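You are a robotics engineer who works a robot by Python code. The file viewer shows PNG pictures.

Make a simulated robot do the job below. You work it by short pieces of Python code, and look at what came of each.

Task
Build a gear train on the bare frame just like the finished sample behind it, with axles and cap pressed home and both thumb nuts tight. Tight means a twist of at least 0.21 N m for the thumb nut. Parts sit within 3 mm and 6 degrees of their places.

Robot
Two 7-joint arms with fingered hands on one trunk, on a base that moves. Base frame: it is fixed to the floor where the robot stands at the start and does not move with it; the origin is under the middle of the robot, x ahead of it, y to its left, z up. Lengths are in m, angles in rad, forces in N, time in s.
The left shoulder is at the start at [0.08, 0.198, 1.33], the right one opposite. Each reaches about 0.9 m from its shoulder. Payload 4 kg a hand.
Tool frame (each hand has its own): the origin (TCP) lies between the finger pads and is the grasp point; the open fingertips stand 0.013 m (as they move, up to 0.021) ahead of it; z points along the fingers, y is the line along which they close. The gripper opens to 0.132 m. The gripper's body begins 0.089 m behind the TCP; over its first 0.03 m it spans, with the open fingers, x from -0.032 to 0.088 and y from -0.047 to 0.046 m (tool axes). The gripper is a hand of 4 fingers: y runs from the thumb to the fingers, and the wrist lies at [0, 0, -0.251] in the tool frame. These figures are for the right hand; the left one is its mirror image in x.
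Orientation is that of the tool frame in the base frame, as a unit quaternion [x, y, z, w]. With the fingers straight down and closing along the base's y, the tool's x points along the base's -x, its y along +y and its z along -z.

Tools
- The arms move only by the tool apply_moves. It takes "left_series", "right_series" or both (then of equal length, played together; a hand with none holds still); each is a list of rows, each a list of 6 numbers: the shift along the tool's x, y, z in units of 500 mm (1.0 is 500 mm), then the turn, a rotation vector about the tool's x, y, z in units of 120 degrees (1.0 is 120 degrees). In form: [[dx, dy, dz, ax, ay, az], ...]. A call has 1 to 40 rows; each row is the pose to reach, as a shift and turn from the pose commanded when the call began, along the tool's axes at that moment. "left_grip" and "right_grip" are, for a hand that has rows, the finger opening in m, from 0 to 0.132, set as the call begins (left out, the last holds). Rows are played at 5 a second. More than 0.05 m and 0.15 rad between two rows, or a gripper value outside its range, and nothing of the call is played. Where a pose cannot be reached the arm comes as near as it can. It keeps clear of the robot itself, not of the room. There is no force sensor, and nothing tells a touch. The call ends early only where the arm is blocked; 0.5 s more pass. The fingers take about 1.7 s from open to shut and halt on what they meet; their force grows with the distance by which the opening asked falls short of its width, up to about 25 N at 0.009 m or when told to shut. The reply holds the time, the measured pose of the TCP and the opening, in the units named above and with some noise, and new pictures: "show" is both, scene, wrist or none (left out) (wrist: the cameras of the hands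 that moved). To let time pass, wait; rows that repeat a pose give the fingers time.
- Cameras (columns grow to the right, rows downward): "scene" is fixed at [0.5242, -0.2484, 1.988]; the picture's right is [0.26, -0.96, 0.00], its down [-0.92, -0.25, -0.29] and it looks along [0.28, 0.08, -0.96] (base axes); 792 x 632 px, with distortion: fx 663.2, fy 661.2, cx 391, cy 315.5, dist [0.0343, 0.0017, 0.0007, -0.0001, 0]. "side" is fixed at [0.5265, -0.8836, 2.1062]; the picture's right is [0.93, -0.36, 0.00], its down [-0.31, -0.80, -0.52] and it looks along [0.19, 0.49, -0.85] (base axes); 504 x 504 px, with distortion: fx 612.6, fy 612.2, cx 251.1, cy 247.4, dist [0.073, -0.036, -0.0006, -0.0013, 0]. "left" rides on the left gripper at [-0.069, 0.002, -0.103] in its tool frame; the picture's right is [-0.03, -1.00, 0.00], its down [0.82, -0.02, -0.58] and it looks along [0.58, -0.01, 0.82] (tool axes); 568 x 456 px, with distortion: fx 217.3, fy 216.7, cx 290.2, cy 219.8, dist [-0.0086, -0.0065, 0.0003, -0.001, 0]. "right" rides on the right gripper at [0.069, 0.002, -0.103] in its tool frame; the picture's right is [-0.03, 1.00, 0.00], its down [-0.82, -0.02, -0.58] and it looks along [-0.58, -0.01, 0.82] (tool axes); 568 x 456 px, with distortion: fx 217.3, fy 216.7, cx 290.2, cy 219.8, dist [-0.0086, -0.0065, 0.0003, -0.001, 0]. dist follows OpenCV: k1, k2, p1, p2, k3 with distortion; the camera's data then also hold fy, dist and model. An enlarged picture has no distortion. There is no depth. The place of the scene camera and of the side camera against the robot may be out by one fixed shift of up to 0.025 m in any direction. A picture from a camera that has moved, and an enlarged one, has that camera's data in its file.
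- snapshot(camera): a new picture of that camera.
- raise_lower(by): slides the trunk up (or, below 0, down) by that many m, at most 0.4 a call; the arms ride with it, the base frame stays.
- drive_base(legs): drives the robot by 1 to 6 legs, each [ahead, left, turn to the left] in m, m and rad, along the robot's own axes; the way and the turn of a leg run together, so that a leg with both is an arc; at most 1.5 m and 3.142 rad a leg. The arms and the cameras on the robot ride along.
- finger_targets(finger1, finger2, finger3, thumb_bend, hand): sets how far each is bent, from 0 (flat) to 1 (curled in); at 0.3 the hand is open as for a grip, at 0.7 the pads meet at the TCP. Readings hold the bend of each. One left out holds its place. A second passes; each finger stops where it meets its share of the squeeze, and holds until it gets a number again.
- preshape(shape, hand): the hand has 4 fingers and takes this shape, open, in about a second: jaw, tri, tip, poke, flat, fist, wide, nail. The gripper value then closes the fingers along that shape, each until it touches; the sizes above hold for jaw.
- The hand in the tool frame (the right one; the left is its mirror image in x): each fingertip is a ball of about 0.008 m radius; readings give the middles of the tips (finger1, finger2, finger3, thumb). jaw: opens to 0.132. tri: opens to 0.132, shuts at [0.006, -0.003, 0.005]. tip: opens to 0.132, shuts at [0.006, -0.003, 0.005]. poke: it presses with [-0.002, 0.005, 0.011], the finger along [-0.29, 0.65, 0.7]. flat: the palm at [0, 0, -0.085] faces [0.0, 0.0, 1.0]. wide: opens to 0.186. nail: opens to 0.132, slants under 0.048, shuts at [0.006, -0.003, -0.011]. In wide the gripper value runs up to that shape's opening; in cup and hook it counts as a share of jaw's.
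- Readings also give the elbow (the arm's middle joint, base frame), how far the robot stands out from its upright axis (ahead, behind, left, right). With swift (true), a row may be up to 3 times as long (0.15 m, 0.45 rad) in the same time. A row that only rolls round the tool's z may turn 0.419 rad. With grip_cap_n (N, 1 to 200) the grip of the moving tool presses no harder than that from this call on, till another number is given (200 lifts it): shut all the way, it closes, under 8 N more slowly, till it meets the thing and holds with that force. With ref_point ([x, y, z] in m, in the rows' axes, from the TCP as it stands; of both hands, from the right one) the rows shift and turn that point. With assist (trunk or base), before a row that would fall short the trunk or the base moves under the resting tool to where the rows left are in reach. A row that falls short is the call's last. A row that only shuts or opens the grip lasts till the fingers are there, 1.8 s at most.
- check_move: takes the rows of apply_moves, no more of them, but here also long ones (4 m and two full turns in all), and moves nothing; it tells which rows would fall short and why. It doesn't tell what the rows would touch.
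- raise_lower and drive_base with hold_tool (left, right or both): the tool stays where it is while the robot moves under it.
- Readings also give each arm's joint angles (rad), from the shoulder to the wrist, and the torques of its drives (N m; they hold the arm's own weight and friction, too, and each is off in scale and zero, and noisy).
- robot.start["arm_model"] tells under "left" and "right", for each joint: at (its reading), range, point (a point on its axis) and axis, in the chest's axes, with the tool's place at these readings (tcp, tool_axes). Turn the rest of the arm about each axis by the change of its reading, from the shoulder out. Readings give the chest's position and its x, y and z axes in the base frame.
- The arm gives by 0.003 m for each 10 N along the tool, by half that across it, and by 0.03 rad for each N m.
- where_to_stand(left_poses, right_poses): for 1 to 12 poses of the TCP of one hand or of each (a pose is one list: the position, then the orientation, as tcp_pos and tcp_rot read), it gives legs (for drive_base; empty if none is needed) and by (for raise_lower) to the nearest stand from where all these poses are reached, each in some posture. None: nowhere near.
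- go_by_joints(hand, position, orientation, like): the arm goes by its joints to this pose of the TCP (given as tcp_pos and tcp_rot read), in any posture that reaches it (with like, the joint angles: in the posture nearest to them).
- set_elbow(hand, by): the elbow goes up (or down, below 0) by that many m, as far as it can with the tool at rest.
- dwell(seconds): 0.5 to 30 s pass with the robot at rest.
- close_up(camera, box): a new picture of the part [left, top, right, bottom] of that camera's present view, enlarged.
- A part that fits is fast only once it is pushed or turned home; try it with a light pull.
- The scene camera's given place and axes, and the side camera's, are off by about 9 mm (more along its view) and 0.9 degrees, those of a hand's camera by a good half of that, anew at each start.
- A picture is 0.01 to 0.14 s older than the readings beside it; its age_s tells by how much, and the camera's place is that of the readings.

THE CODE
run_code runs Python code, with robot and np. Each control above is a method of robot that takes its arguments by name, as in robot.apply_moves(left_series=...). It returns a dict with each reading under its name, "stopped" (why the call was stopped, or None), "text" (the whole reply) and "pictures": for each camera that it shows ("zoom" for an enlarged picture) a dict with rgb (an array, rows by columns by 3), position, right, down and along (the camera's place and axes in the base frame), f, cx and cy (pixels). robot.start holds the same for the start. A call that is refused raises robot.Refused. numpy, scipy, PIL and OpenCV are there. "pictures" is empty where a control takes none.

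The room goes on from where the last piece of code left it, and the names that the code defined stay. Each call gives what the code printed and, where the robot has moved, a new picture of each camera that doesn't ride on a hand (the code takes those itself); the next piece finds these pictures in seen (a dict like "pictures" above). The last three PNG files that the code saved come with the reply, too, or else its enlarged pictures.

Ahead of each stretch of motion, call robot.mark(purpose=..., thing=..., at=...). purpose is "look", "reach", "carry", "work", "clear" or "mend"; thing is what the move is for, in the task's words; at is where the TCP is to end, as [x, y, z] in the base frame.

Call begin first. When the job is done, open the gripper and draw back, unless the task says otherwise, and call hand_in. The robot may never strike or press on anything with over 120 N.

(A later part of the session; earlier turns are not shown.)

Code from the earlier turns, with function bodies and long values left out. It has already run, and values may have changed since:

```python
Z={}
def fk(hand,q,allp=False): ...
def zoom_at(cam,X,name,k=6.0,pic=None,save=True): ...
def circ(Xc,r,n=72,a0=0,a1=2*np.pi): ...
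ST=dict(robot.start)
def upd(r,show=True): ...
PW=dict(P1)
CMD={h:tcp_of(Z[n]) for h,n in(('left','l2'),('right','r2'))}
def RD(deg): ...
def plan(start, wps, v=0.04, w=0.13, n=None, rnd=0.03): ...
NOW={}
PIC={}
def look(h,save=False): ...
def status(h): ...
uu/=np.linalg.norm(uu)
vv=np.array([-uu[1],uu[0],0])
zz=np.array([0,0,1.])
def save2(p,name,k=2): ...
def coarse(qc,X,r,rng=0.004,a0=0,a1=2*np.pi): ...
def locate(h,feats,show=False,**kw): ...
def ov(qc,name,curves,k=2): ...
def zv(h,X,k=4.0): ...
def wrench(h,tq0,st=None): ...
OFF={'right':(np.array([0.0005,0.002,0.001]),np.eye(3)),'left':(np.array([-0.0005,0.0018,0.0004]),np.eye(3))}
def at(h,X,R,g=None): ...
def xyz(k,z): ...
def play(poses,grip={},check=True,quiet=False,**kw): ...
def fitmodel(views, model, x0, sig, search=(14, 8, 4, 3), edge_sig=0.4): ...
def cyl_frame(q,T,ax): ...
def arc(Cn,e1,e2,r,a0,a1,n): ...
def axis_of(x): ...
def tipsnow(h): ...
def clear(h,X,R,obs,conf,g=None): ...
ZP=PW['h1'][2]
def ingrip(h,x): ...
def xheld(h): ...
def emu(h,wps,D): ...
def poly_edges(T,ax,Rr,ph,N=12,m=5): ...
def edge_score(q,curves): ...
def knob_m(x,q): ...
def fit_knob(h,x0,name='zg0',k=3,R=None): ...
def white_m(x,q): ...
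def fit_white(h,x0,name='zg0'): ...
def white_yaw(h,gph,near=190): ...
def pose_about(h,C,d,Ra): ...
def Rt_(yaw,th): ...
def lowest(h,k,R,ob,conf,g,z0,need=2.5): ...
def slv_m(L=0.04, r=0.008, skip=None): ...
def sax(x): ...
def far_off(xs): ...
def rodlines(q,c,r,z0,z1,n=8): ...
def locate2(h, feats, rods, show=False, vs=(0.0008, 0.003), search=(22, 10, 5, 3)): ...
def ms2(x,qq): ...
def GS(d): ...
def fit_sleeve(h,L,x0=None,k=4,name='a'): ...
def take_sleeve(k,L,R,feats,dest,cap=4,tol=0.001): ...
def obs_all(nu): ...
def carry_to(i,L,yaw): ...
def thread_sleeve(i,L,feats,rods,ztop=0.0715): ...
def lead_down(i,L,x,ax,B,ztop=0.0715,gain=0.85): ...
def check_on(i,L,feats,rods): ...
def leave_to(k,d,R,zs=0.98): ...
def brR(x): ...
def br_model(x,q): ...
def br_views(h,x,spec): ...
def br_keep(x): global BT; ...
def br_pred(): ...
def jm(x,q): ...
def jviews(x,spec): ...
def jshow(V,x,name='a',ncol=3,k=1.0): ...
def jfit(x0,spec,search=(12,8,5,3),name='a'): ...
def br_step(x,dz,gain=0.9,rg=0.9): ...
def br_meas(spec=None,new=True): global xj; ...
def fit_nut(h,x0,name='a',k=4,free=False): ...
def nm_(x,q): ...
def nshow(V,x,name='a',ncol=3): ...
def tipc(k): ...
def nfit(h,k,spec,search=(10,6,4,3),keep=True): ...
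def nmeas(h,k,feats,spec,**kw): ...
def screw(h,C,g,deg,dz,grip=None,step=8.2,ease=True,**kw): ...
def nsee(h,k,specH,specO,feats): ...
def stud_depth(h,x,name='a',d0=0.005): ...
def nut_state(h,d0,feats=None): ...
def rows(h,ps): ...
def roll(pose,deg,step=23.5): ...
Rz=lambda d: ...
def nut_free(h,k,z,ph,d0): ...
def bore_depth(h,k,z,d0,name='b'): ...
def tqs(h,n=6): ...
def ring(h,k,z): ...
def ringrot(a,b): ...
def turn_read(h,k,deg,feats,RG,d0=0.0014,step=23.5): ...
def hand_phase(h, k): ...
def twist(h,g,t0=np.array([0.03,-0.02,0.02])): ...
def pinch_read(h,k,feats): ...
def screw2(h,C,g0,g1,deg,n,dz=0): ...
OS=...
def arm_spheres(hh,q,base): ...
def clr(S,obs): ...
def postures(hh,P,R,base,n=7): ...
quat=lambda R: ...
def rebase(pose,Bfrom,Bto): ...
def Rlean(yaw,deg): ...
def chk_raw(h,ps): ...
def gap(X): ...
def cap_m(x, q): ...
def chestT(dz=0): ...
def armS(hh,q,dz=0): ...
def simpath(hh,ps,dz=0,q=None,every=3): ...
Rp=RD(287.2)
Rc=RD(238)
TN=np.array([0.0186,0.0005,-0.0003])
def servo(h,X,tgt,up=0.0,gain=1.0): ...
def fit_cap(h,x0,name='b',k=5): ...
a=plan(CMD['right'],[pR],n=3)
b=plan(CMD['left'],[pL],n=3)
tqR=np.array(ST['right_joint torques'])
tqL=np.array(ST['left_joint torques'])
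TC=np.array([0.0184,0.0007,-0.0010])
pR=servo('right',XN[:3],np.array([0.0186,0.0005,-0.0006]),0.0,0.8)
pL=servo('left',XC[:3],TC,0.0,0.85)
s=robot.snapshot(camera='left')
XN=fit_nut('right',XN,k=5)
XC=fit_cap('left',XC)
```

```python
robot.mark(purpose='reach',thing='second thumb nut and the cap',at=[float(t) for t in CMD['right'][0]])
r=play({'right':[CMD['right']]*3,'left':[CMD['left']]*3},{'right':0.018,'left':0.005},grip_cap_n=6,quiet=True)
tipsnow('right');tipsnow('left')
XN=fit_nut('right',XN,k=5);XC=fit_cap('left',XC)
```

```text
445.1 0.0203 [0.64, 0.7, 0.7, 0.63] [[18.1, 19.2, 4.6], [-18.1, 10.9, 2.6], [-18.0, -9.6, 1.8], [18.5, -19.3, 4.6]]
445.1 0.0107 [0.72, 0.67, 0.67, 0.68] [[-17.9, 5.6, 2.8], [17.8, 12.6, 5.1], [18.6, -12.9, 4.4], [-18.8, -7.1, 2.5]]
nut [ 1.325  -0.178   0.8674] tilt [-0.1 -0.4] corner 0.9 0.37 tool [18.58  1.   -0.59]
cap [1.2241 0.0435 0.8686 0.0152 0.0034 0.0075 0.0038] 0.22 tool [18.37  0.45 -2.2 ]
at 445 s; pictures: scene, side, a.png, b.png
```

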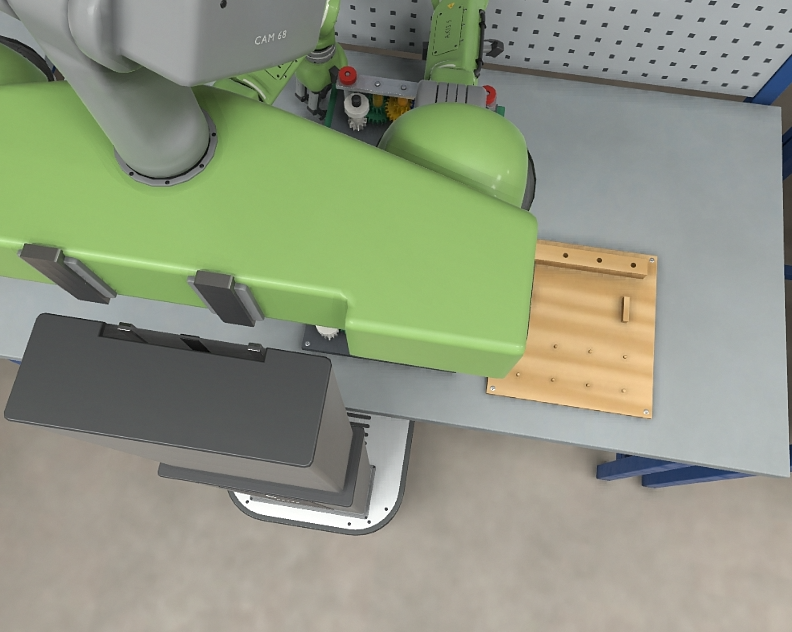

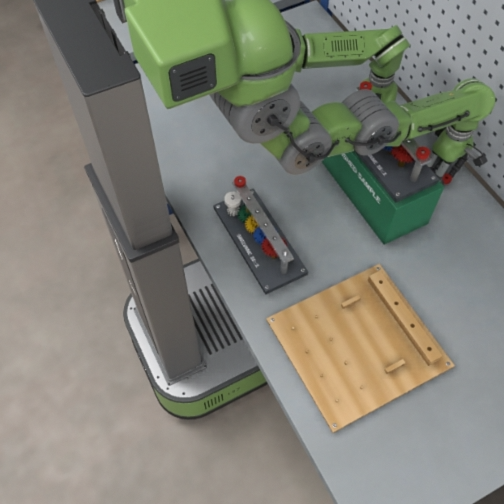

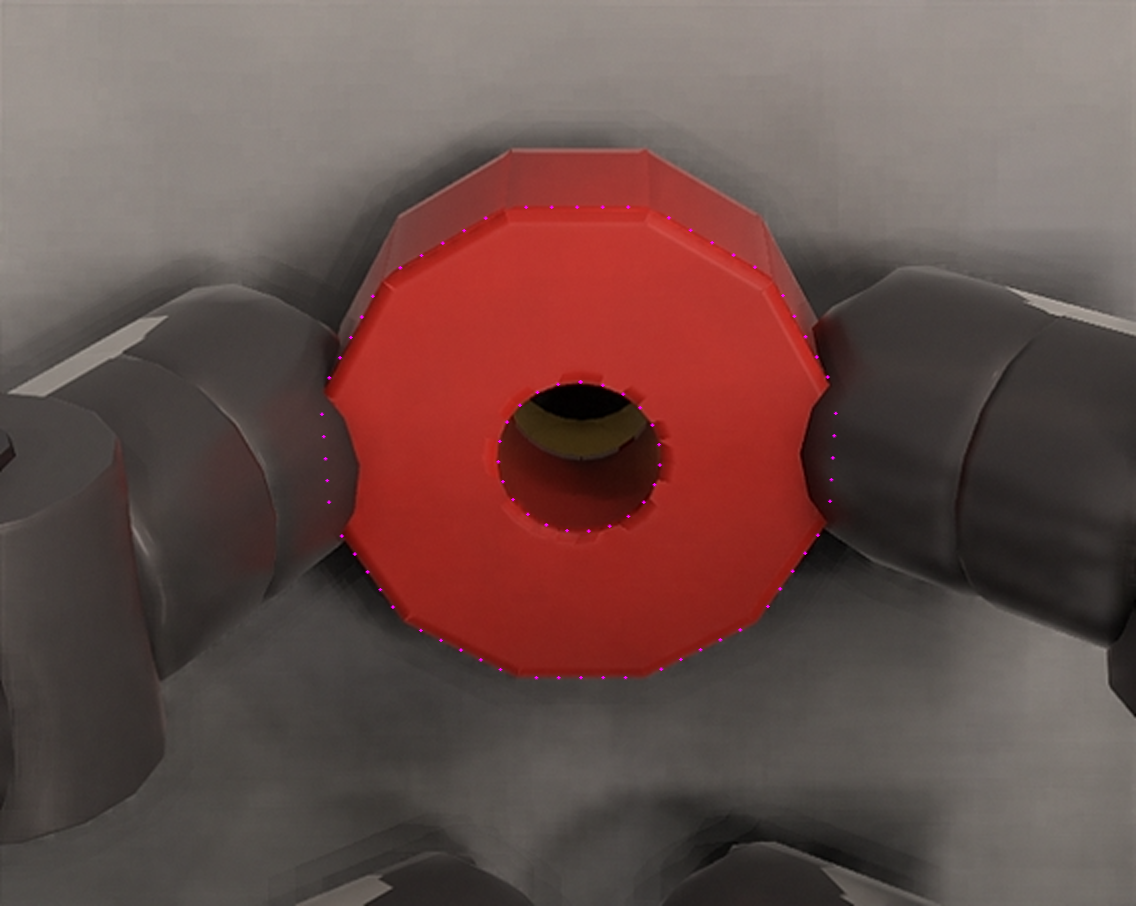

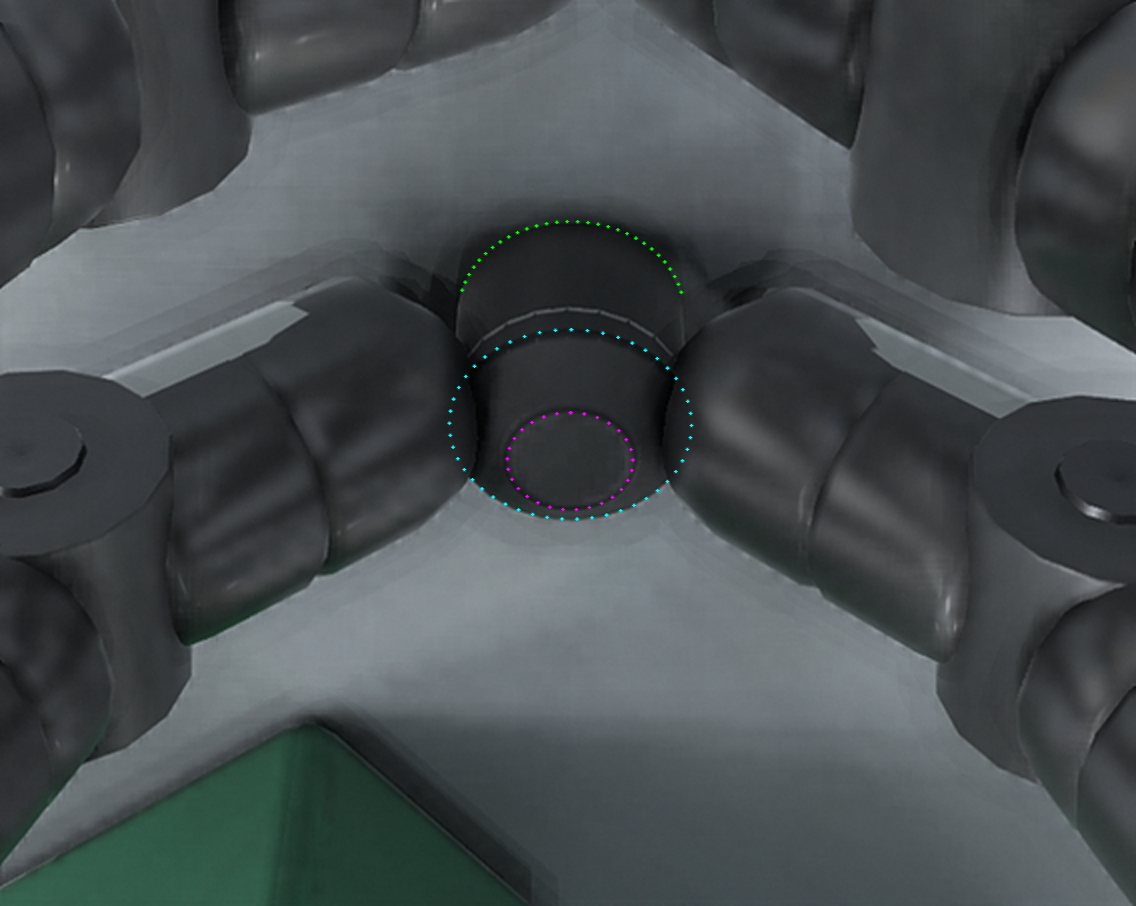

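```python
PICKR=CMD['right'];PICKL=CMD['left']
zs=[0.002,0.007,0.016,0.030,0.04]
a=[(PICKR[0]+[-0.002*z/0.04,0,z],PICKR[1]) for z in zs];b=[(PICKL[0]+[0,0.004*(z/0.04)**2,z],PICKL[1]) for z in zs]
robot.mark(purpose='carry',thing='second thumb nut and the cap',at=[float(t) for t in a[-1][0]])
gR=NOW['right'][1].T@(XN[:3]-NOW['right'][0]);gL=NOW['left'][1].T@(XC[:3]-NOW['left'][0])
r=play({'right':a,'left':b})
tipsnow('right');tipsnow('left')
XN[:3]=NOW['right'][0]+NOW['right'][1]@gR;XC[:3]=NOW['left'][0]+NOW['left'][1]@gL
XN=fit_nut('right',XN,k=5);ingrip('right',XN)
def cap_t(x,q,full=False):
    T=x[:3];ax=axis_of(x);e1,e2,dist=cyl_frame(q,T,ax)
    return [arc(T,e1,e2,0.0038,0,2*np.pi,30),arc(T-0.0034*ax,e1,e2,0.0075,-0.9,0.9,24),arc(T-0.0034*ax,e1,e2,0.0075,np.pi-0.9,np.pi+0.9,24),arc(T-0.0151*ax,e1,e2,0.0075,-1.2,1.2,36)]
def fit_capt(h,x0,name='b',k=6,sz=0.001):
    q=zv(h,x0[:3]-0.004*zz,k);x0=np.array(x0[:5]);x0[:3]=coarse(q,x0[:3],0.0038,0.002)
    x,e=fitmodel([q],cap_t,x0,np.array([0.002,0.002,sz,0.08,0.08]),search=(8,4,3,2));ov(q,name,cap_t(x,q),k=2)
    print('cap',x[:3].round(4),'tilt',np.degrees(x[3:5]).round(1),round(e,2),'tool',(NOW[h][1].T@(x[:3]-NOW[h][0])*1000).round(2));return x
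xc=fit_capt('left',np.r_[XC[:3],0,0]);ingrip('left',np.r_[xc,0])
```

```text
right r299 tcp [ 1.3181 -0.1604  0.9081] yaw 287.37 err mm [-0.4 -2.8  3.5] mrad [-0.2 -2.3  2.9] grip 0.0203 q [-0.038, 0.445, 0.702, 0.368, 2.569, 1.822, -0.731] tq [-0.95, 16.22, 12.48, 5.94, -0.12, 0.04, 0.04]
left l300 tcp [1.2327 0.0634 0.9076] yaw 238.25 err mm [-2.8 -0.2  0.9] mrad [ 5.5 -5.2  4.3] grip 0.0107 q [-0.293, 0.182, 0.904, 0.508, 2.51, 1.93, -0.993] tq [-0.68, 12.16, 11.73, 5.03, -0.06, -0.04, 0.04]
446.6 0.0203 [0.64, 0.7, 0.7, 0.63] [[18.1, 19.2, 4.6], [-18.1, 10.9, 2.6], [-18.0, -9.6, 1.8], [18.5, -19.3, 4.6]]
446.6 0.0107 [0.72, 0.67, 0.67, 0.68] [[-17.9, 5.6, 2.8], [17.8, 12.6, 5.1], [18.6, -12.9, 4.4], [-18.8, -7.1, 2.5]]
nut [ 1.3227 -0.1783  0.9082] tilt [ 0.  -0.7] corner 0.3 0.26 tool [18.39  0.99 -0.09]
in tool [18.39  0.99 -0.09] axis [0.73 0.08] dph 12.9
cap [1.2227 0.0481 0.9099] tilt [0.5 0.2] 0.22 tool [18.24  0.46 -2.39]
in tool [18.24  0.46 -2.39] axis [-0.88 -0.41] dph 1.8
at 447 s; pictures: scene, side, a.png, b.png
```

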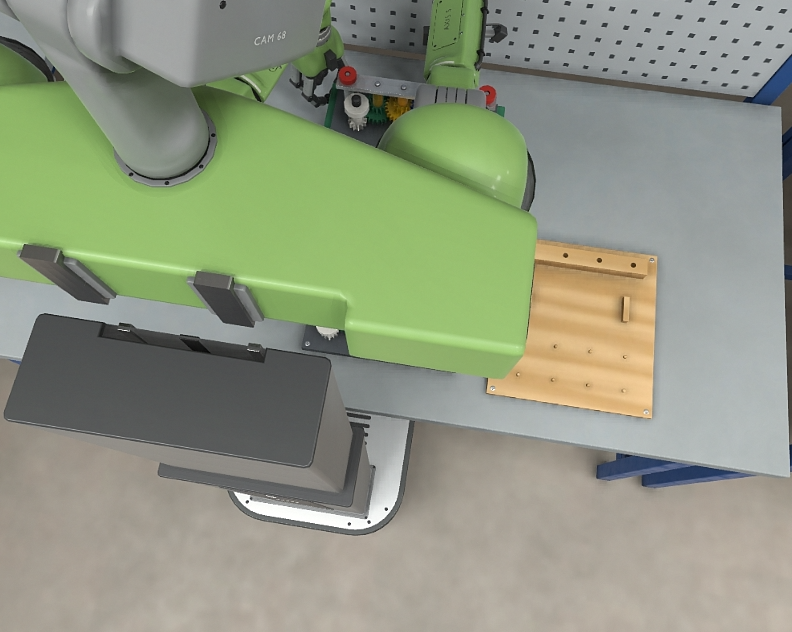

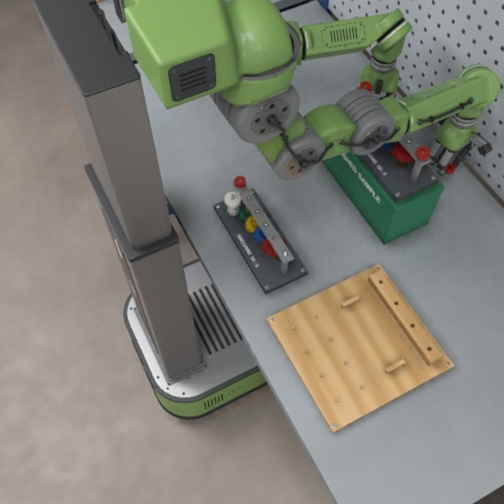

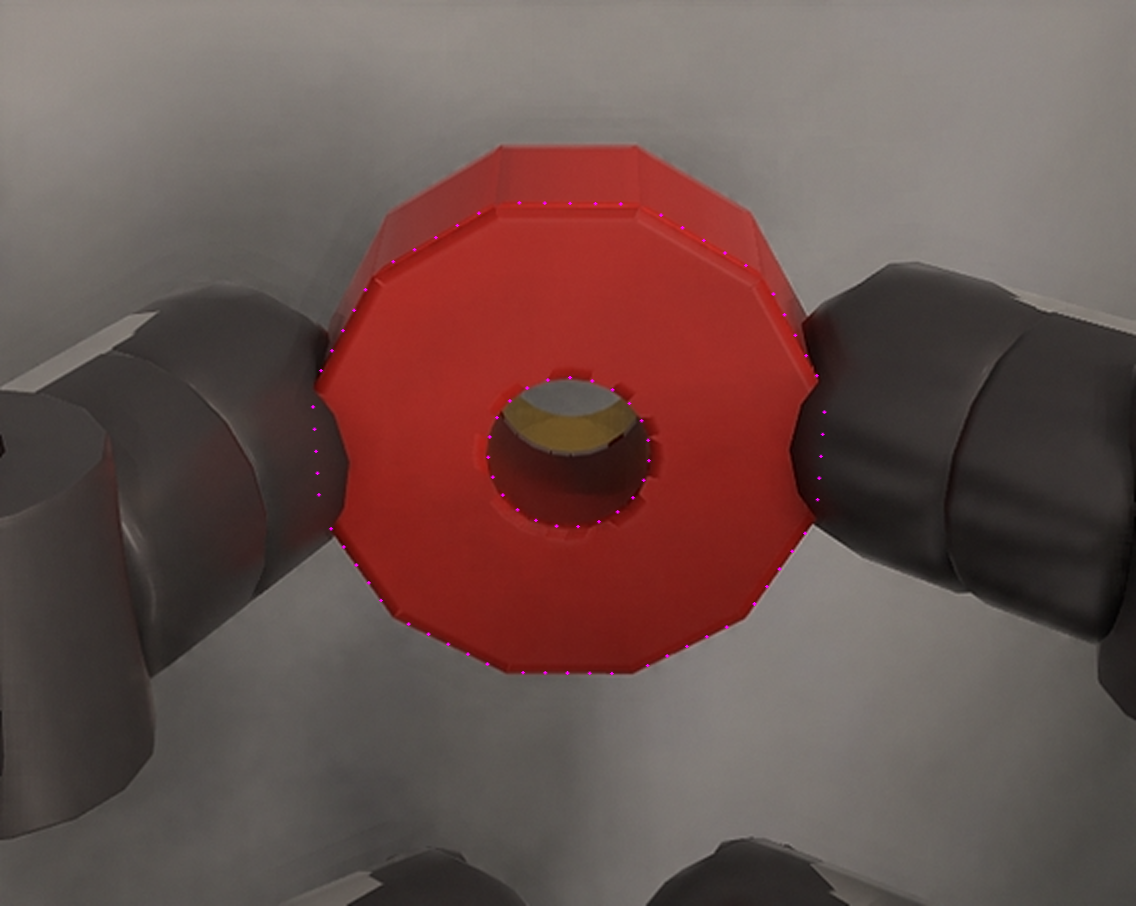

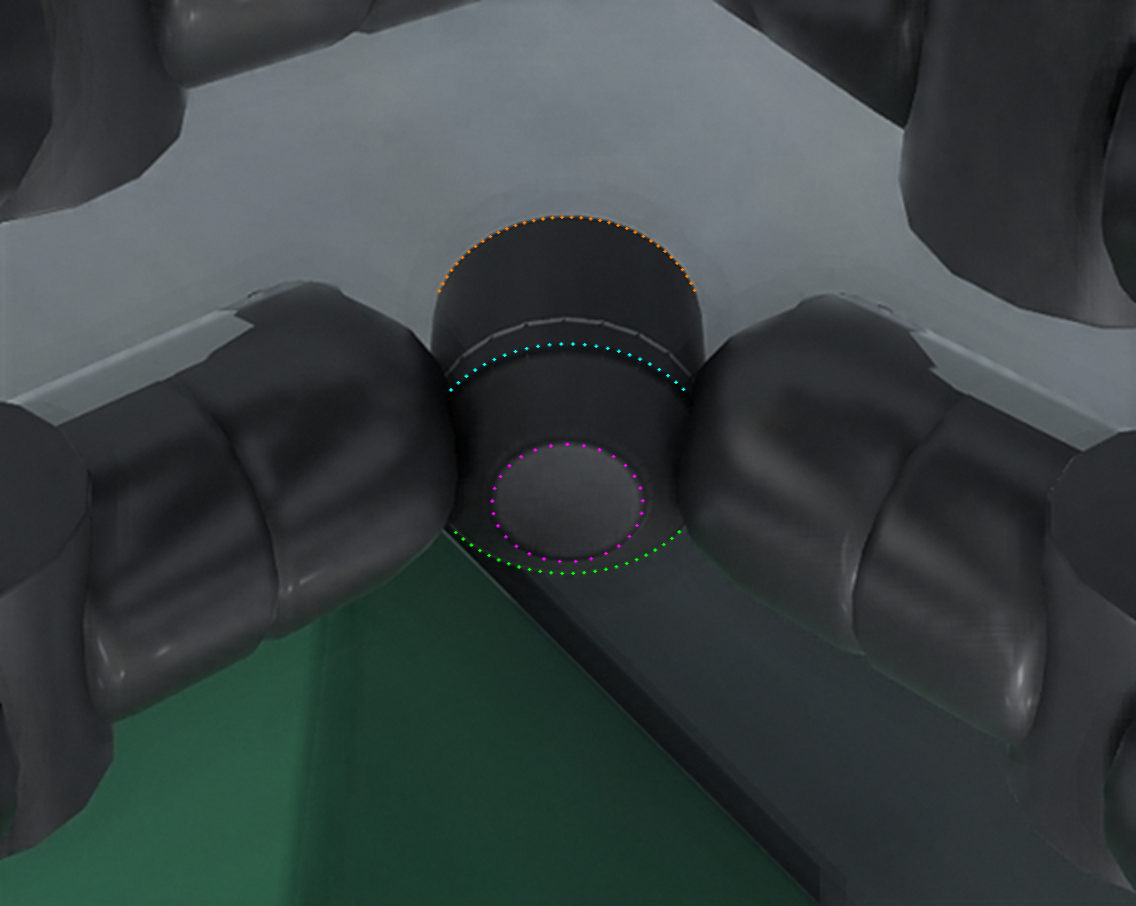

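```python
wR=[(np.array([1.31,-0.165,0.98]),Rp),(np.array([1.305,-0.168,1.03]),Rlean(288,8)),(np.array([1.30,-0.17,1.09]),Rlean(290,22)),(np.array([1.27,-0.177,1.165]),Rlean(294,30))]
wL=[(PICKL[0]+[0,0.02,0.13],Rc),(np.array([1.225,0.095,1.08]),Rlean(258,14)),(np.array([1.195,0.105,1.15]),Rlean(282,25))]
a=plan(CMD['right'],wR,v=0.033);b=plan(CMD['left'],wL,v=0.033);n=max(len(a),len(b));a=plan(CMD['right'],wR,v=0.033,n=n);b=plan(CMD['left'],wL,v=0.033,n=n);print(n)
print(min(clear('right',P,R,OS,[(20,10)],np.zeros(3)) for P,R in a),min(clear('left',P,R,OS,[(6,13)],np.zeros(3)) for P,R in b))
robot.mark(purpose='carry',thing='second thumb nut and the cap',at=[float(t) for t in a[-1][0]])
r=play({'right':a,'left':b})
print(ST['chest position'],ST['right_elbow'],ST['left_elbow'],ST['stands out'],ST['robot x, y, heading']);tipsnow('right');tipsnow('left')
save2(PIC['right'],'a',1.5);save2(PIC['left'],'b',1.5)
```

```text
12
(np.float64(30.5), 'peg') (np.float64(30.0), 'box')
right r301 tcp [ 1.2689 -0.1775  1.168 ] yaw 291.61 err mm [-1.1 -0.5  3. ] mrad [ 1.2  5.  -3. ] grip 0.0203 q [-0.019, -0.346, 1.588, 1.045, 2.354, 2.204, -1.075] tq [-0.37, 9.3, 12.2, 5.96, -0.11, -0.36, -0.04]
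left l302 tcp [1.1912 0.1037 1.1505] yaw 281.66 err mm [-3.8 -1.3  0.5] mrad [ 3.5 -0.2  3.3] grip 0.0106 q [-0.29, -0.403, 1.564, 1.14, 2.101, 2.395, -0.579] tq [-1.34, 6.86, 11.77, 4.6, -0.22, -0.27, -0.01]
[0.6805, -0.047, 1.391] [0.8904, -0.2231, 1.2132] [0.8316, 0.1364, 1.2026] [0.614, 0.275, 0.283, 0.285] [0.6784, -0.047, 0.105]
449.6 0.0203 [0.64, 0.7, 0.7, 0.63] [[18.1, 19.2, 4.6], [-17.6, 10.2, 3.0], [-18.0, -9.6, 1.8], [18.5, -19.3, 4.6]]
449.6 0.0106 [0.72, 0.67, 0.67, 0.68] [[-17.9, 5.6, 2.8], [17.8, 12.6, 5.1], [18.6, -12.9, 4.4], [-18.8, -7.1, 2.5]]
at 450 s; pictures: scene, side, a.png, b.png
```

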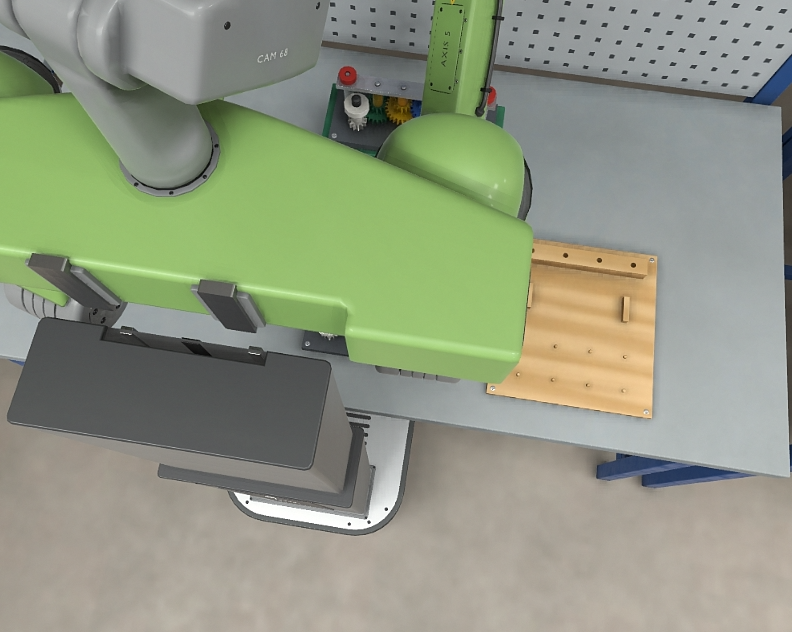

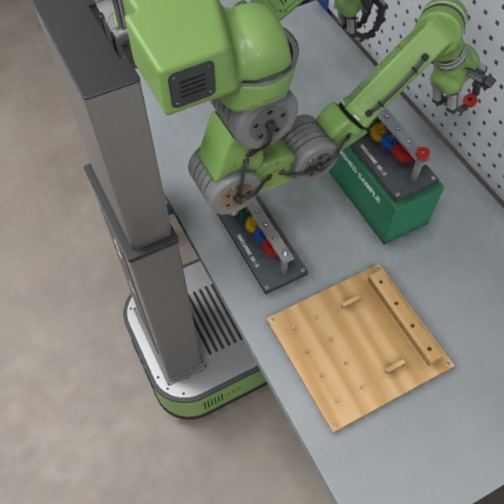

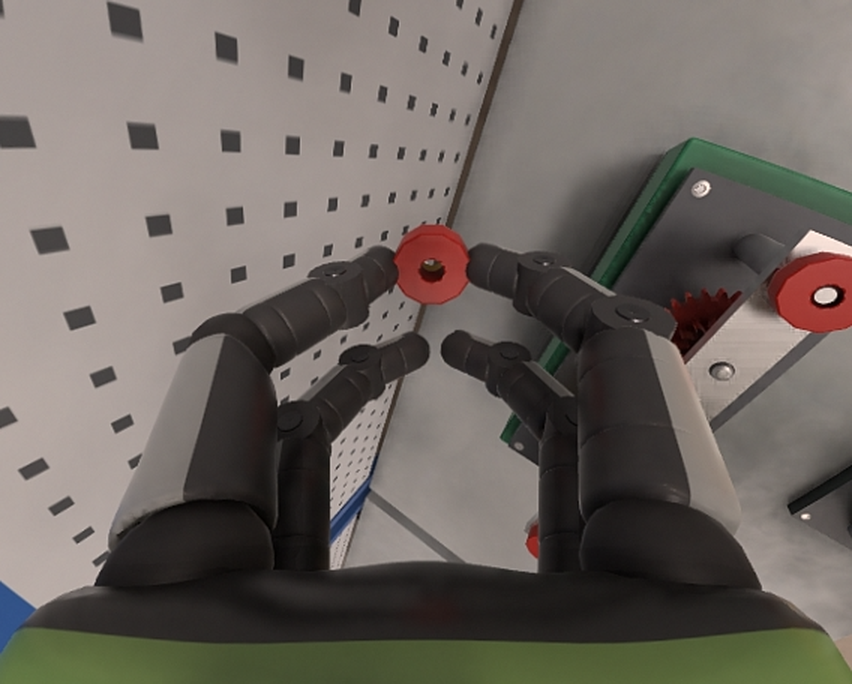

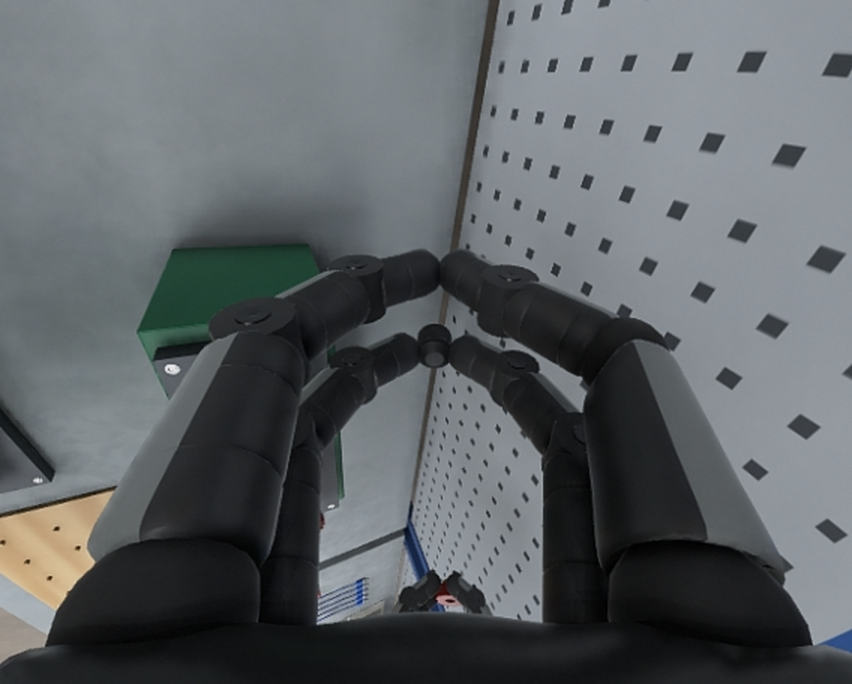

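```python
Bn=np.array(ST['robot x, y, heading']);d=np.array([0.41,-0.165])-Bn[:2];c,s_=np.cos(Bn[2]),np.sin(Bn[2]);leg=[float(d@[c,s_]),float(d@[-s_,c]),0.0];print(leg)
for h,conf in(('right',[(20,10)]),('left',[(6,13)])):
    print(h,min(clear(h,NOW[h][0]+np.r_[d*t,0],NOW[h][1],OS,conf,np.zeros(3)) for t in np.linspace(0,1,30)))
    P,R,pts,axs=fk(h,ST[h+'_joint angles'],True);C,Rb=chestT();print((pts@Rb.T+C).round(3).tolist())
robot.mark(purpose='carry',thing='second thumb nut and the cap',at=[float(t) for t in NOW['right'][0]+np.r_[d,0]])
r=upd(robot.drive_base(legs=[leg]));print([l for l in r['text'].split('\n') if not l.startswith(('left_','right_'))])
for h in('right','left'):
    look(h);CMD[h]=NOW[h];OFF[h]=(np.zeros(3),np.eye(3));status(h)
save2(PIC['right'],'a',1.5);save2(PIC['left'],'b',1.5)
```

```text
[-0.2792890497635049, -0.08921987829065064, 0.0]
right (np.float64(38.5), 'snR')
[[0.779, -0.234, 1.491], [0.779, -0.234, 1.391], [0.722, -0.241, 1.233], [0.892, -0.22, 1.213], [0.988, -0.208, 1.25], [1.144, -0.188, 1.386], [1.178, -0.185, 1.325]]
left (np.float64(64.1), 'snL')
[[0.737, 0.159, 1.491], [0.737, 0.159, 1.391], [0.672, 0.171, 1.236], [0.838, 0.14, 1.203], [0.933, 0.122, 1.241], [1.085, 0.094, 1.379], [1.115, 0.097, 1.316]]
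['time: 452.3', 'trunk travel left (down, up): [-0.801, 0.039]', 'robot x, y, heading: [0.4049, -0.1664, 0.101]', 'stands out: [0.612, 0.275, 0.283, 0.286]', 'chest position: [0.4055, -0.1672, 1.3919]', 'chest axes: [[0.9951, 0.0989, -0.0003], [-0.0989, 0.9951, 0.0006], [0.0004, -0.0006, 1.0]]']
right r303 tcp [ 0.9948 -0.299   1.1683] yaw 291.74 err mm [0. 0. 0.] mrad [0. 0. 0.] grip 0.0203 q [-0.016, -0.347, 1.587, 1.049, 2.361, 2.199, -1.08] tq [-0.33, 9.26, 11.96, 6.2, 0.0, -0.5, 0.02]
left l304 tcp [ 0.9189 -0.0166  1.1504] yaw 281.24 err mm [0. 0. 0.] mrad [0. 0. 0.] grip 0.0106 q [-0.29, -0.405, 1.562, 1.145, 2.103, 2.391, -0.578] tq [-0.02, 7.36, 11.21, 4.36, 0.0, -0.38, 0.02]
at 453 s; pictures: scene, side, a.png, b.png
```

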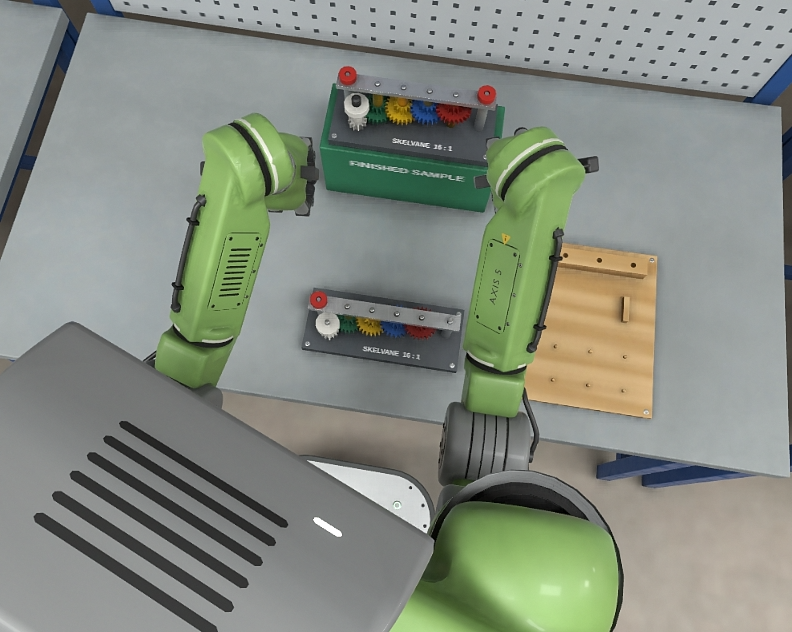

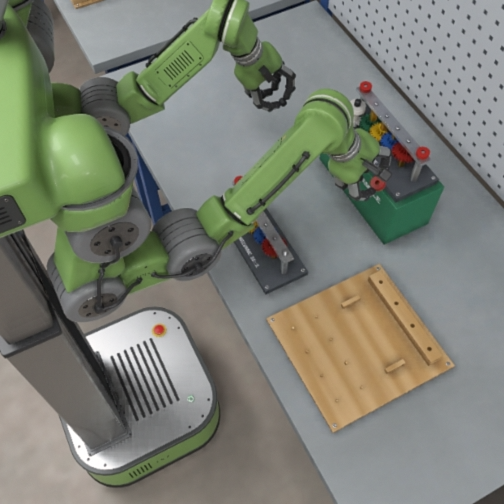

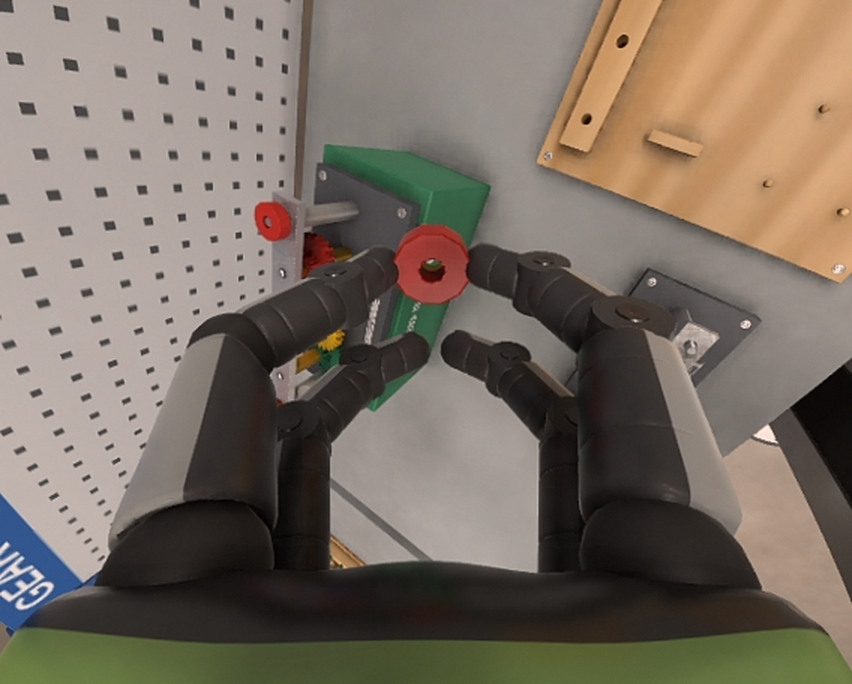

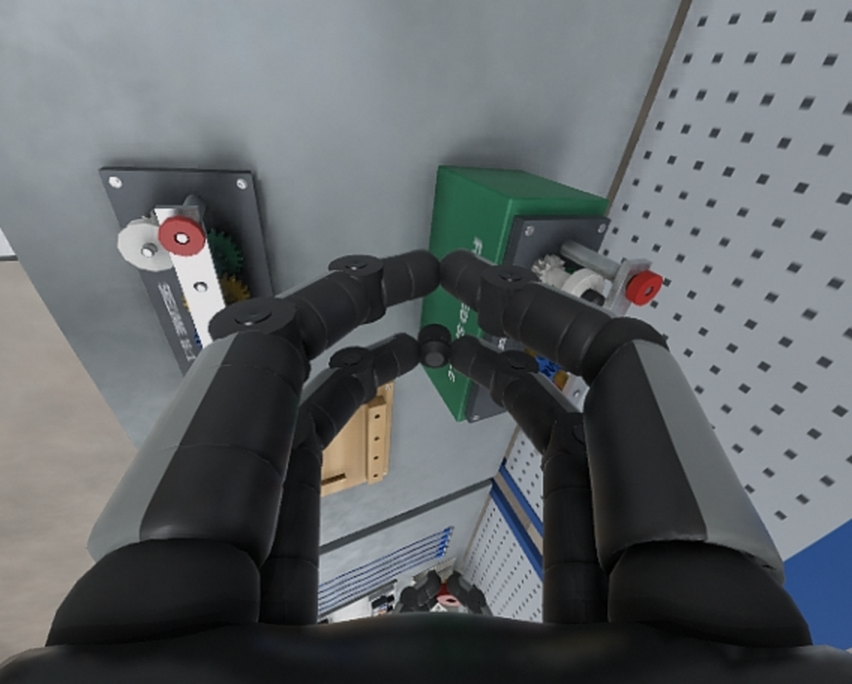

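```python
locate('left',['f_sBL','f_sFL','S_sFL']);locate('right',['f_sBR','f_sFR','b_sBL','b_sFL','S_sFR'])
q=zv('left',PW['pin']+[0.01,0,0],5);
def boxline(c,hu,hv,z):return np.vstack([np.linspace(c+a*hu*uu+b*hv*vv,c+a2*hu*uu+b2*hv*vv,40) for (a,b,a2,b2) in((1,1,1,-1),(1,-1,-1,-1),(-1,-1,-1,1),(-1,1,1,1))])*[1,1,0]+[0,0,z]
BC=(PW['postL']+PW['postR'])/2
ov(q,'a',[boxline(BC,0.122,0.012,ZP+0.078),circ(xyz('postL',ZP+0.092),0.0141,40),circ(PW['pin'],0.003,20),circ(xyz('pin',ZP+0.062),0.0155,40)])
qs=zoom_at('scene',PW['S_cap'],'b',k=6)
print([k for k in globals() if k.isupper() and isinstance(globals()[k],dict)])
print((PW['pin']-PW['postL'])@uu,(PW['pin']-PW['postL'])@vv)
```

```text
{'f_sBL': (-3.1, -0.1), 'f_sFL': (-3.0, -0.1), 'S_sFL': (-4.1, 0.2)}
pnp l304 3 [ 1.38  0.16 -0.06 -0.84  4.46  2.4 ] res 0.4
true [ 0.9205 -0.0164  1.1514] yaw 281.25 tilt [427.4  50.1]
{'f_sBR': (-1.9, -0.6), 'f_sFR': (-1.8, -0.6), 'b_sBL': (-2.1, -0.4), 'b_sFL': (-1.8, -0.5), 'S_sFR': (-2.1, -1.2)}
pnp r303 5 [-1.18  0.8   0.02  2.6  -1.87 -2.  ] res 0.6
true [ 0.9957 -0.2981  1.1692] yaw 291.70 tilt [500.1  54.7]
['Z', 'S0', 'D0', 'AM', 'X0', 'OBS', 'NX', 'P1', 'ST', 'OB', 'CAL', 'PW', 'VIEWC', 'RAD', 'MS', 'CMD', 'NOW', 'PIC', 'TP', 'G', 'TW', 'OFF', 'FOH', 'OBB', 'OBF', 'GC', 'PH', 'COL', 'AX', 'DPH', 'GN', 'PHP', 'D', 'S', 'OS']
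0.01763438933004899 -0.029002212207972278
at 453 s; pictures: a.png, b.png
```

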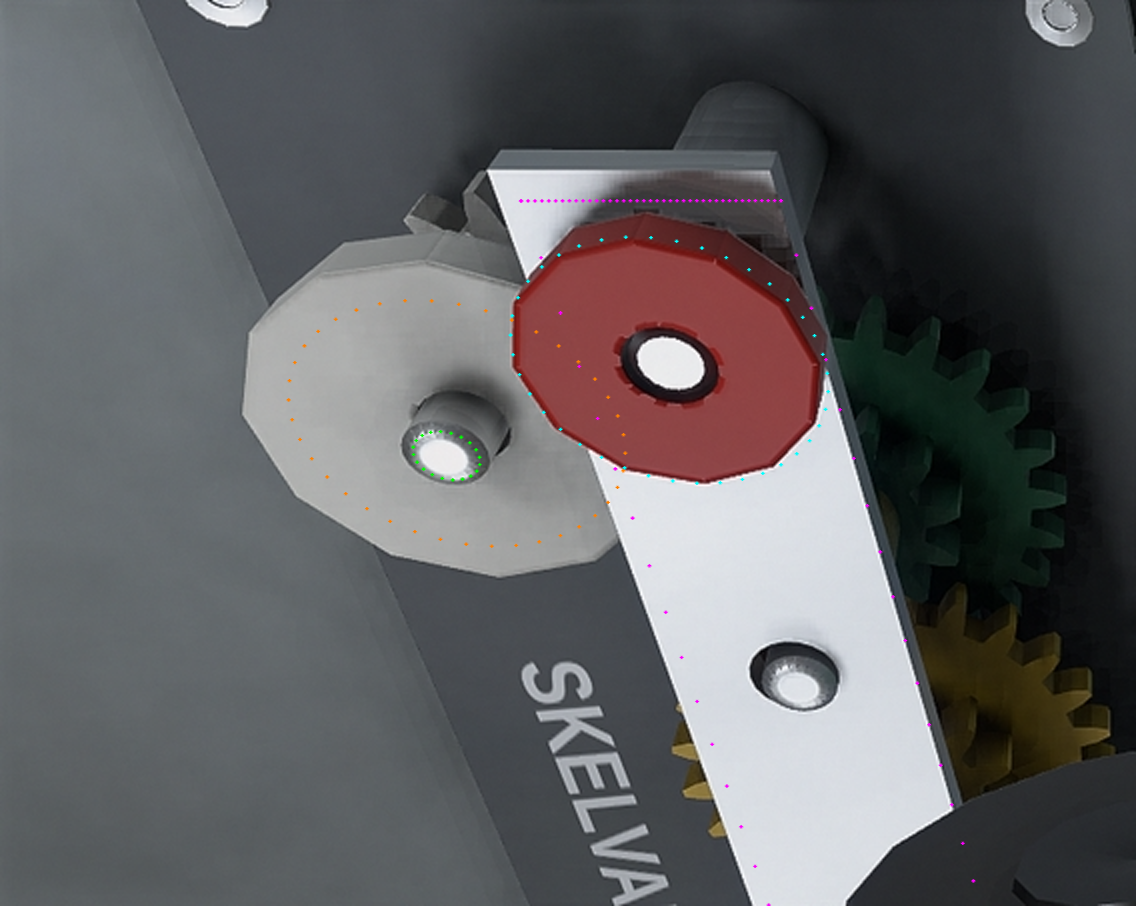

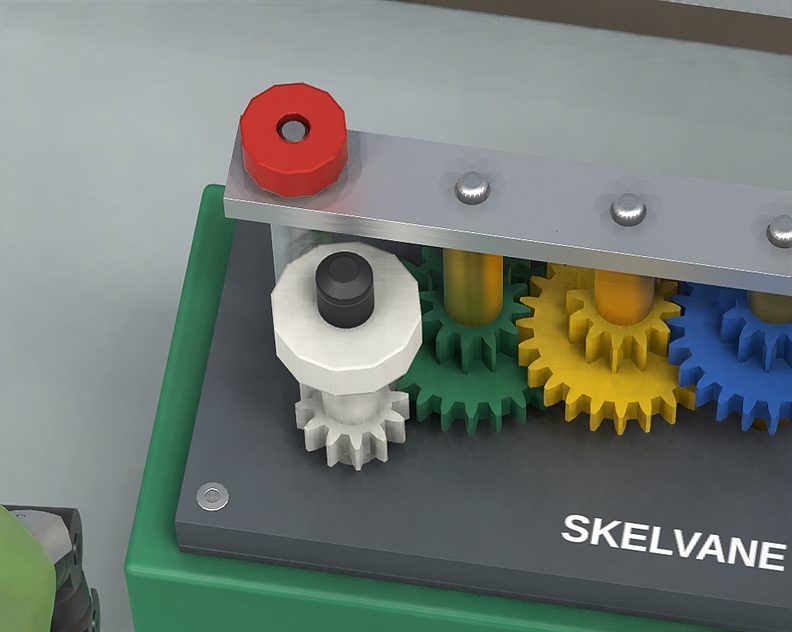

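```python
OC={'bridge':('box',np.r_[BC[:2],ZP+0.075],np.array([0.1245,0.0135,0.003])),'nut1':('cyl',PW['postL'],0.0142,ZP+0.080,ZP+0.092)}
for i in range(1,5):OC['t%d'%i]=('cyl',PW['t%d'%i],0.004,ZP+0.07,ZP+0.0802)
for yw in range(-30,45,6):
    print(yw,[clear('left',xyz('pin',ZP+0.077+dz),RD(yw),OC,[cf]) for dz,cf in((0,(6,12.7)),(0.008,(6,12.7)),(0.016,(6,12.7)),(0,(19,19)),(0.012,(19,19)))])
```

```text
-30 [(np.float64(-10.5), 'nut1'), (np.float64(-7.1), 'nut1'), (np.float64(-3.3), 'nut1'), (np.float64(-10.0), 'nut1'), (np.float64(-8.3), 'nut1')]
-24 [(np.float64(-10.5), 'nut1'), (np.float64(-5.2), 'nut1'), (np.float64(-2.2), 'nut1'), (np.float64(-9.5), 'nut1'), (np.float64(-6.0), 'nut1')]
-18 [(np.float64(-8.0), 'nut1'), (np.float64(-3.0), 'nut1'), (np.float64(-0.8), 'nut1'), (np.float64(-7.3), 'nut1'), (np.float64(-3.5), 'nut1')]
-12 [(np.float64(-5.2), 'nut1'), (np.float64(-1.7), 'nut1'), (np.float64(0.9), 'nut1'), (np.float64(-3.9), 'nut1'), (np.float64(-0.9), 'nut1')]
-6 [(np.float64(-2.3), 'nut1'), (np.float64(0.1), 'nut1'), (np.float64(2.6), 'nut1'), (np.float64(-0.5), 'nut1'), (np.float64(1.6), 'nut1')]
0 [(np.float64(0.5), 'nut1'), (np.float64(2.3), 'nut1'), (np.float64(4.3), 'nut1'), (np.float64(2.8), 'nut1'), (np.float64(3.9), 'nut1')]
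6 [(np.float64(3.3), 'nut1'), (np.float64(4.8), 'nut1'), (np.float64(6.0), 'nut1'), (np.float64(6.0), 'nut1'), (np.float64(6.0), 'nut1')]
12 [(np.float64(5.1), 'bridge'), (np.float64(5.7), 'bridge'), (np.float64(7.7), 'nut1'), (np.float64(4.5), 'bridge'), (np.float64(6.1), 'bridge')]
18 [(np.float64(3.1), 'bridge'), (np.float64(4.4), 'bridge'), (np.float64(7.6), 'bridge'), (np.float64(2.0), 'bridge'), (np.float64(4.3), 'bridge')]
24 [(np.float64(1.3), 'bridge'), (np.float64(3.1), 'bridge'), (np.float64(6.6), 'bridge'), (np.float64(-0.5), 'bridge'), (np.float64(2.7), 'bridge')]
30 [(np.float64(-0.5), 'bridge'), (np.float64(1.9), 'bridge'), (np.float64(5.7), 'bridge'), (np.float64(-2.8), 'bridge'), (np.float64(1.1), 'bridge')]
36 [(np.float64(-2.2), 'bridge'), (np.float64(0.7), 'bridge'), (np.float64(4.8), 'bridge'), (np.float64(-4.9), 'bridge'), (np.float64(-0.2), 'bridge')]
42 [(np.float64(-3.8), 'bridge'), (np.float64(-0.4), 'bridge'), (np.float64(4.1), 'bridge'), (np.float64(-6.5), 'bridge'), (np.float64(-1.3), 'bridge')]
at 453 s; pictures: none, as the robot has not moved
```

```python
for h in('right','left'):CMD[h]=NOW[h];OFF[h]=(np.zeros(3),np.eye(3))
RCAP=RD(10);HL=at('left',xyz('pin',ZP+0.108),RCAP)
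wL=[(HL[0]+[0.03,0.015,0.085],RD(345)),(HL[0]+[0,0,0.03],RCAP),HL]
HR=at('right',xyz('postR',1.02),RD(296))
wR=[(HR[0]+[0.04,-0.005,0.06],Rlean(296,8)),HR]
a=plan(CMD['right'],wR,v=0.035);b=plan(CMD['left'],wL,v=0.035);n=max(len(a),len(b));a=plan(CMD['right'],wR,v=0.035,n=n);b=plan(CMD['left'],wL,v=0.035,n=n);print(n)
qr=simpath('right',a,every=4);ql=simpath('left',b,every=4)
print(min(clear('left',P,R,OC,[(6,13)],np.zeros(3)) for P,R in b))
print(robot.check_move(right_series=[[float(t) for t in r] for r in rows('right',a)],left_series=[[float(t) for t in r] for r in rows('left',b)])['text'][:400])
simpath('right',plan(a[-1],[at('right',xyz('postR',0.99),RD(390))]),q=qr,every=5)
```

```text
16
0 [ 0.991 -0.297  1.166] [-0.02 -0.35  1.59  1.04  2.36  2.21 -1.08] e0.0000 elbow [ 0.616 -0.341  1.214] wr [ 0.869 -0.31   1.385] (341.2, 'snR') (np.float64(143.8), 'snR')
4 [ 0.944 -0.284  1.131] [-0.07 -0.47  1.64  1.05  2.24  2.36 -1.16] e0.0000 elbow [ 0.594 -0.339  1.21 ] wr [ 0.855 -0.294  1.366] (336.0, 'snR') (np.float64(165.4), 'splate')
8 [ 0.893 -0.27   1.095] [-0.13 -0.57  1.65  1.07  2.1   2.55 -1.25] e0.0000 elbow [ 0.575 -0.338  1.203] wr [ 0.843 -0.276  1.341] (327.4, 'snR') (np.float64(180.4), 'box')
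12 [ 0.852 -0.262  1.048] [-0.17 -0.65  1.61  1.08  2.06  2.61 -1.26] e0.0000 elbow [ 0.558 -0.34   1.192] wr [ 0.836 -0.264  1.299] (308.9, 'snR') (np.float64(194.2), 'box')
15 [ 0.833 -0.26   1.02 ] [-0.18 -0.67  1.57  1.08  2.07  2.61 -1.24] e0.0000 elbow [ 0.55  -0.341  1.184] wr [ 0.833 -0.26   1.271] (297.5, 'snR') (np.float64(200.4), 'box')
0 [ 0.916 -0.018  1.148] [-0.3  -0.4   1.55  1.14  2.08  2.4  -0.54] e0.0000 elbow [0.564 0.018 1.202] wr [ 0.812 -0.033  1.377] (339.4, 'sknob') (np.float64(145.1), 'sknob')
4 [ 0.87  -0.039  1.112] [-0.38 -0.46  1.59  1.08  1.88  2.63 -0.22] e0.0000 elbow [0.552 0.012 1.202] wr [ 0.808 -0.062  1.355] (327.1, 'sknob') (np.float64(174.1), 'sknob')
8 [ 0.821 -0.062  1.074] [-0.41 -0.54  1.62  1.04  1.79  2.85  0.12] e0.0000 elbow [0.538 0.014 1.2  ] wr [ 0.805 -0.072  1.325] (310.4, 'sknob') (np.float64(216.0), 'box')
12 [ 0.781 -0.081  1.022] [-0.46 -0.59  1.4   1.25  1.85  2.85  0.67] e0.0000 elbow [0.513 0.02  1.162] wr [ 0.781 -0.08   1.273] (301.3, 'sknob') (np.float64(253.1), 'box')
15 [ 0.771 -0.085  0.974] [-0.48 -0.49  1.06  1.46  1.95  2.75  0.93] e0.0000 elbow [0.503 0.023 1.122] wr [ 0.772 -0.085  1.225] (289.5, 'sknob') (np.float64(259.3), 'box')
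(np.float64(10.5), 'nut1')
every row is in reach
left fingertips at the last pose, as now bent (base frame): [[0.754, -0.095, 0.971], [0.791, -0.096, 0.968], [0.786, -0.07, 0.968], [0.751, -0.082, 0.97]]
right fingertips at the last pose, as now bent (base frame): [[0.824, -0.286, 1.014], [0.816, -0.249, 1.016], [0.834, -0.241, 1.017], [0.858, -0.269, 1.014]]
0 [ 0.833 -0.261  1.019] [-0.18 -0.68  1.57  1.08  2.08  2.6  -1.28] e0.0000 elbow [ 0.549 -0.342  1.184] wr [ 0.833 -0.261  1.27 ] (297.4, 'snR') (np.float64(200.3), 'box')
5 [ 0.83  -0.27   1.008] [-0.16 -0.75  1.63  1.03  2.18  2.47 -1.8 ] e0.0000 elbow [ 0.54  -0.345  1.19 ] wr [ 0.83 -0.27  1.26] (296.2, 'snR') (np.float64(205.6), 'box')
10 [ 0.826 -0.279  0.997] [-0.13 -0.8   1.65  1.02  2.24  2.39 -2.38] e0.0000 elbow [ 0.532 -0.348  1.191] wr [ 0.826 -0.279  1.248] (295.7, 'snR') (np.float64(195.1), 'box')
14 [ 0.824 -0.285  0.99 ] [-0.11 -0.82  1.65  1.03  2.26  2.36 -2.76] e0.0000 elbow [ 0.528 -0.35   1.19 ] wr [ 0.824 -0.285  1.241] (295.4, 'sgears') (np.float64(198.2), 'box')
at 453 s; pictures: scene, side
```

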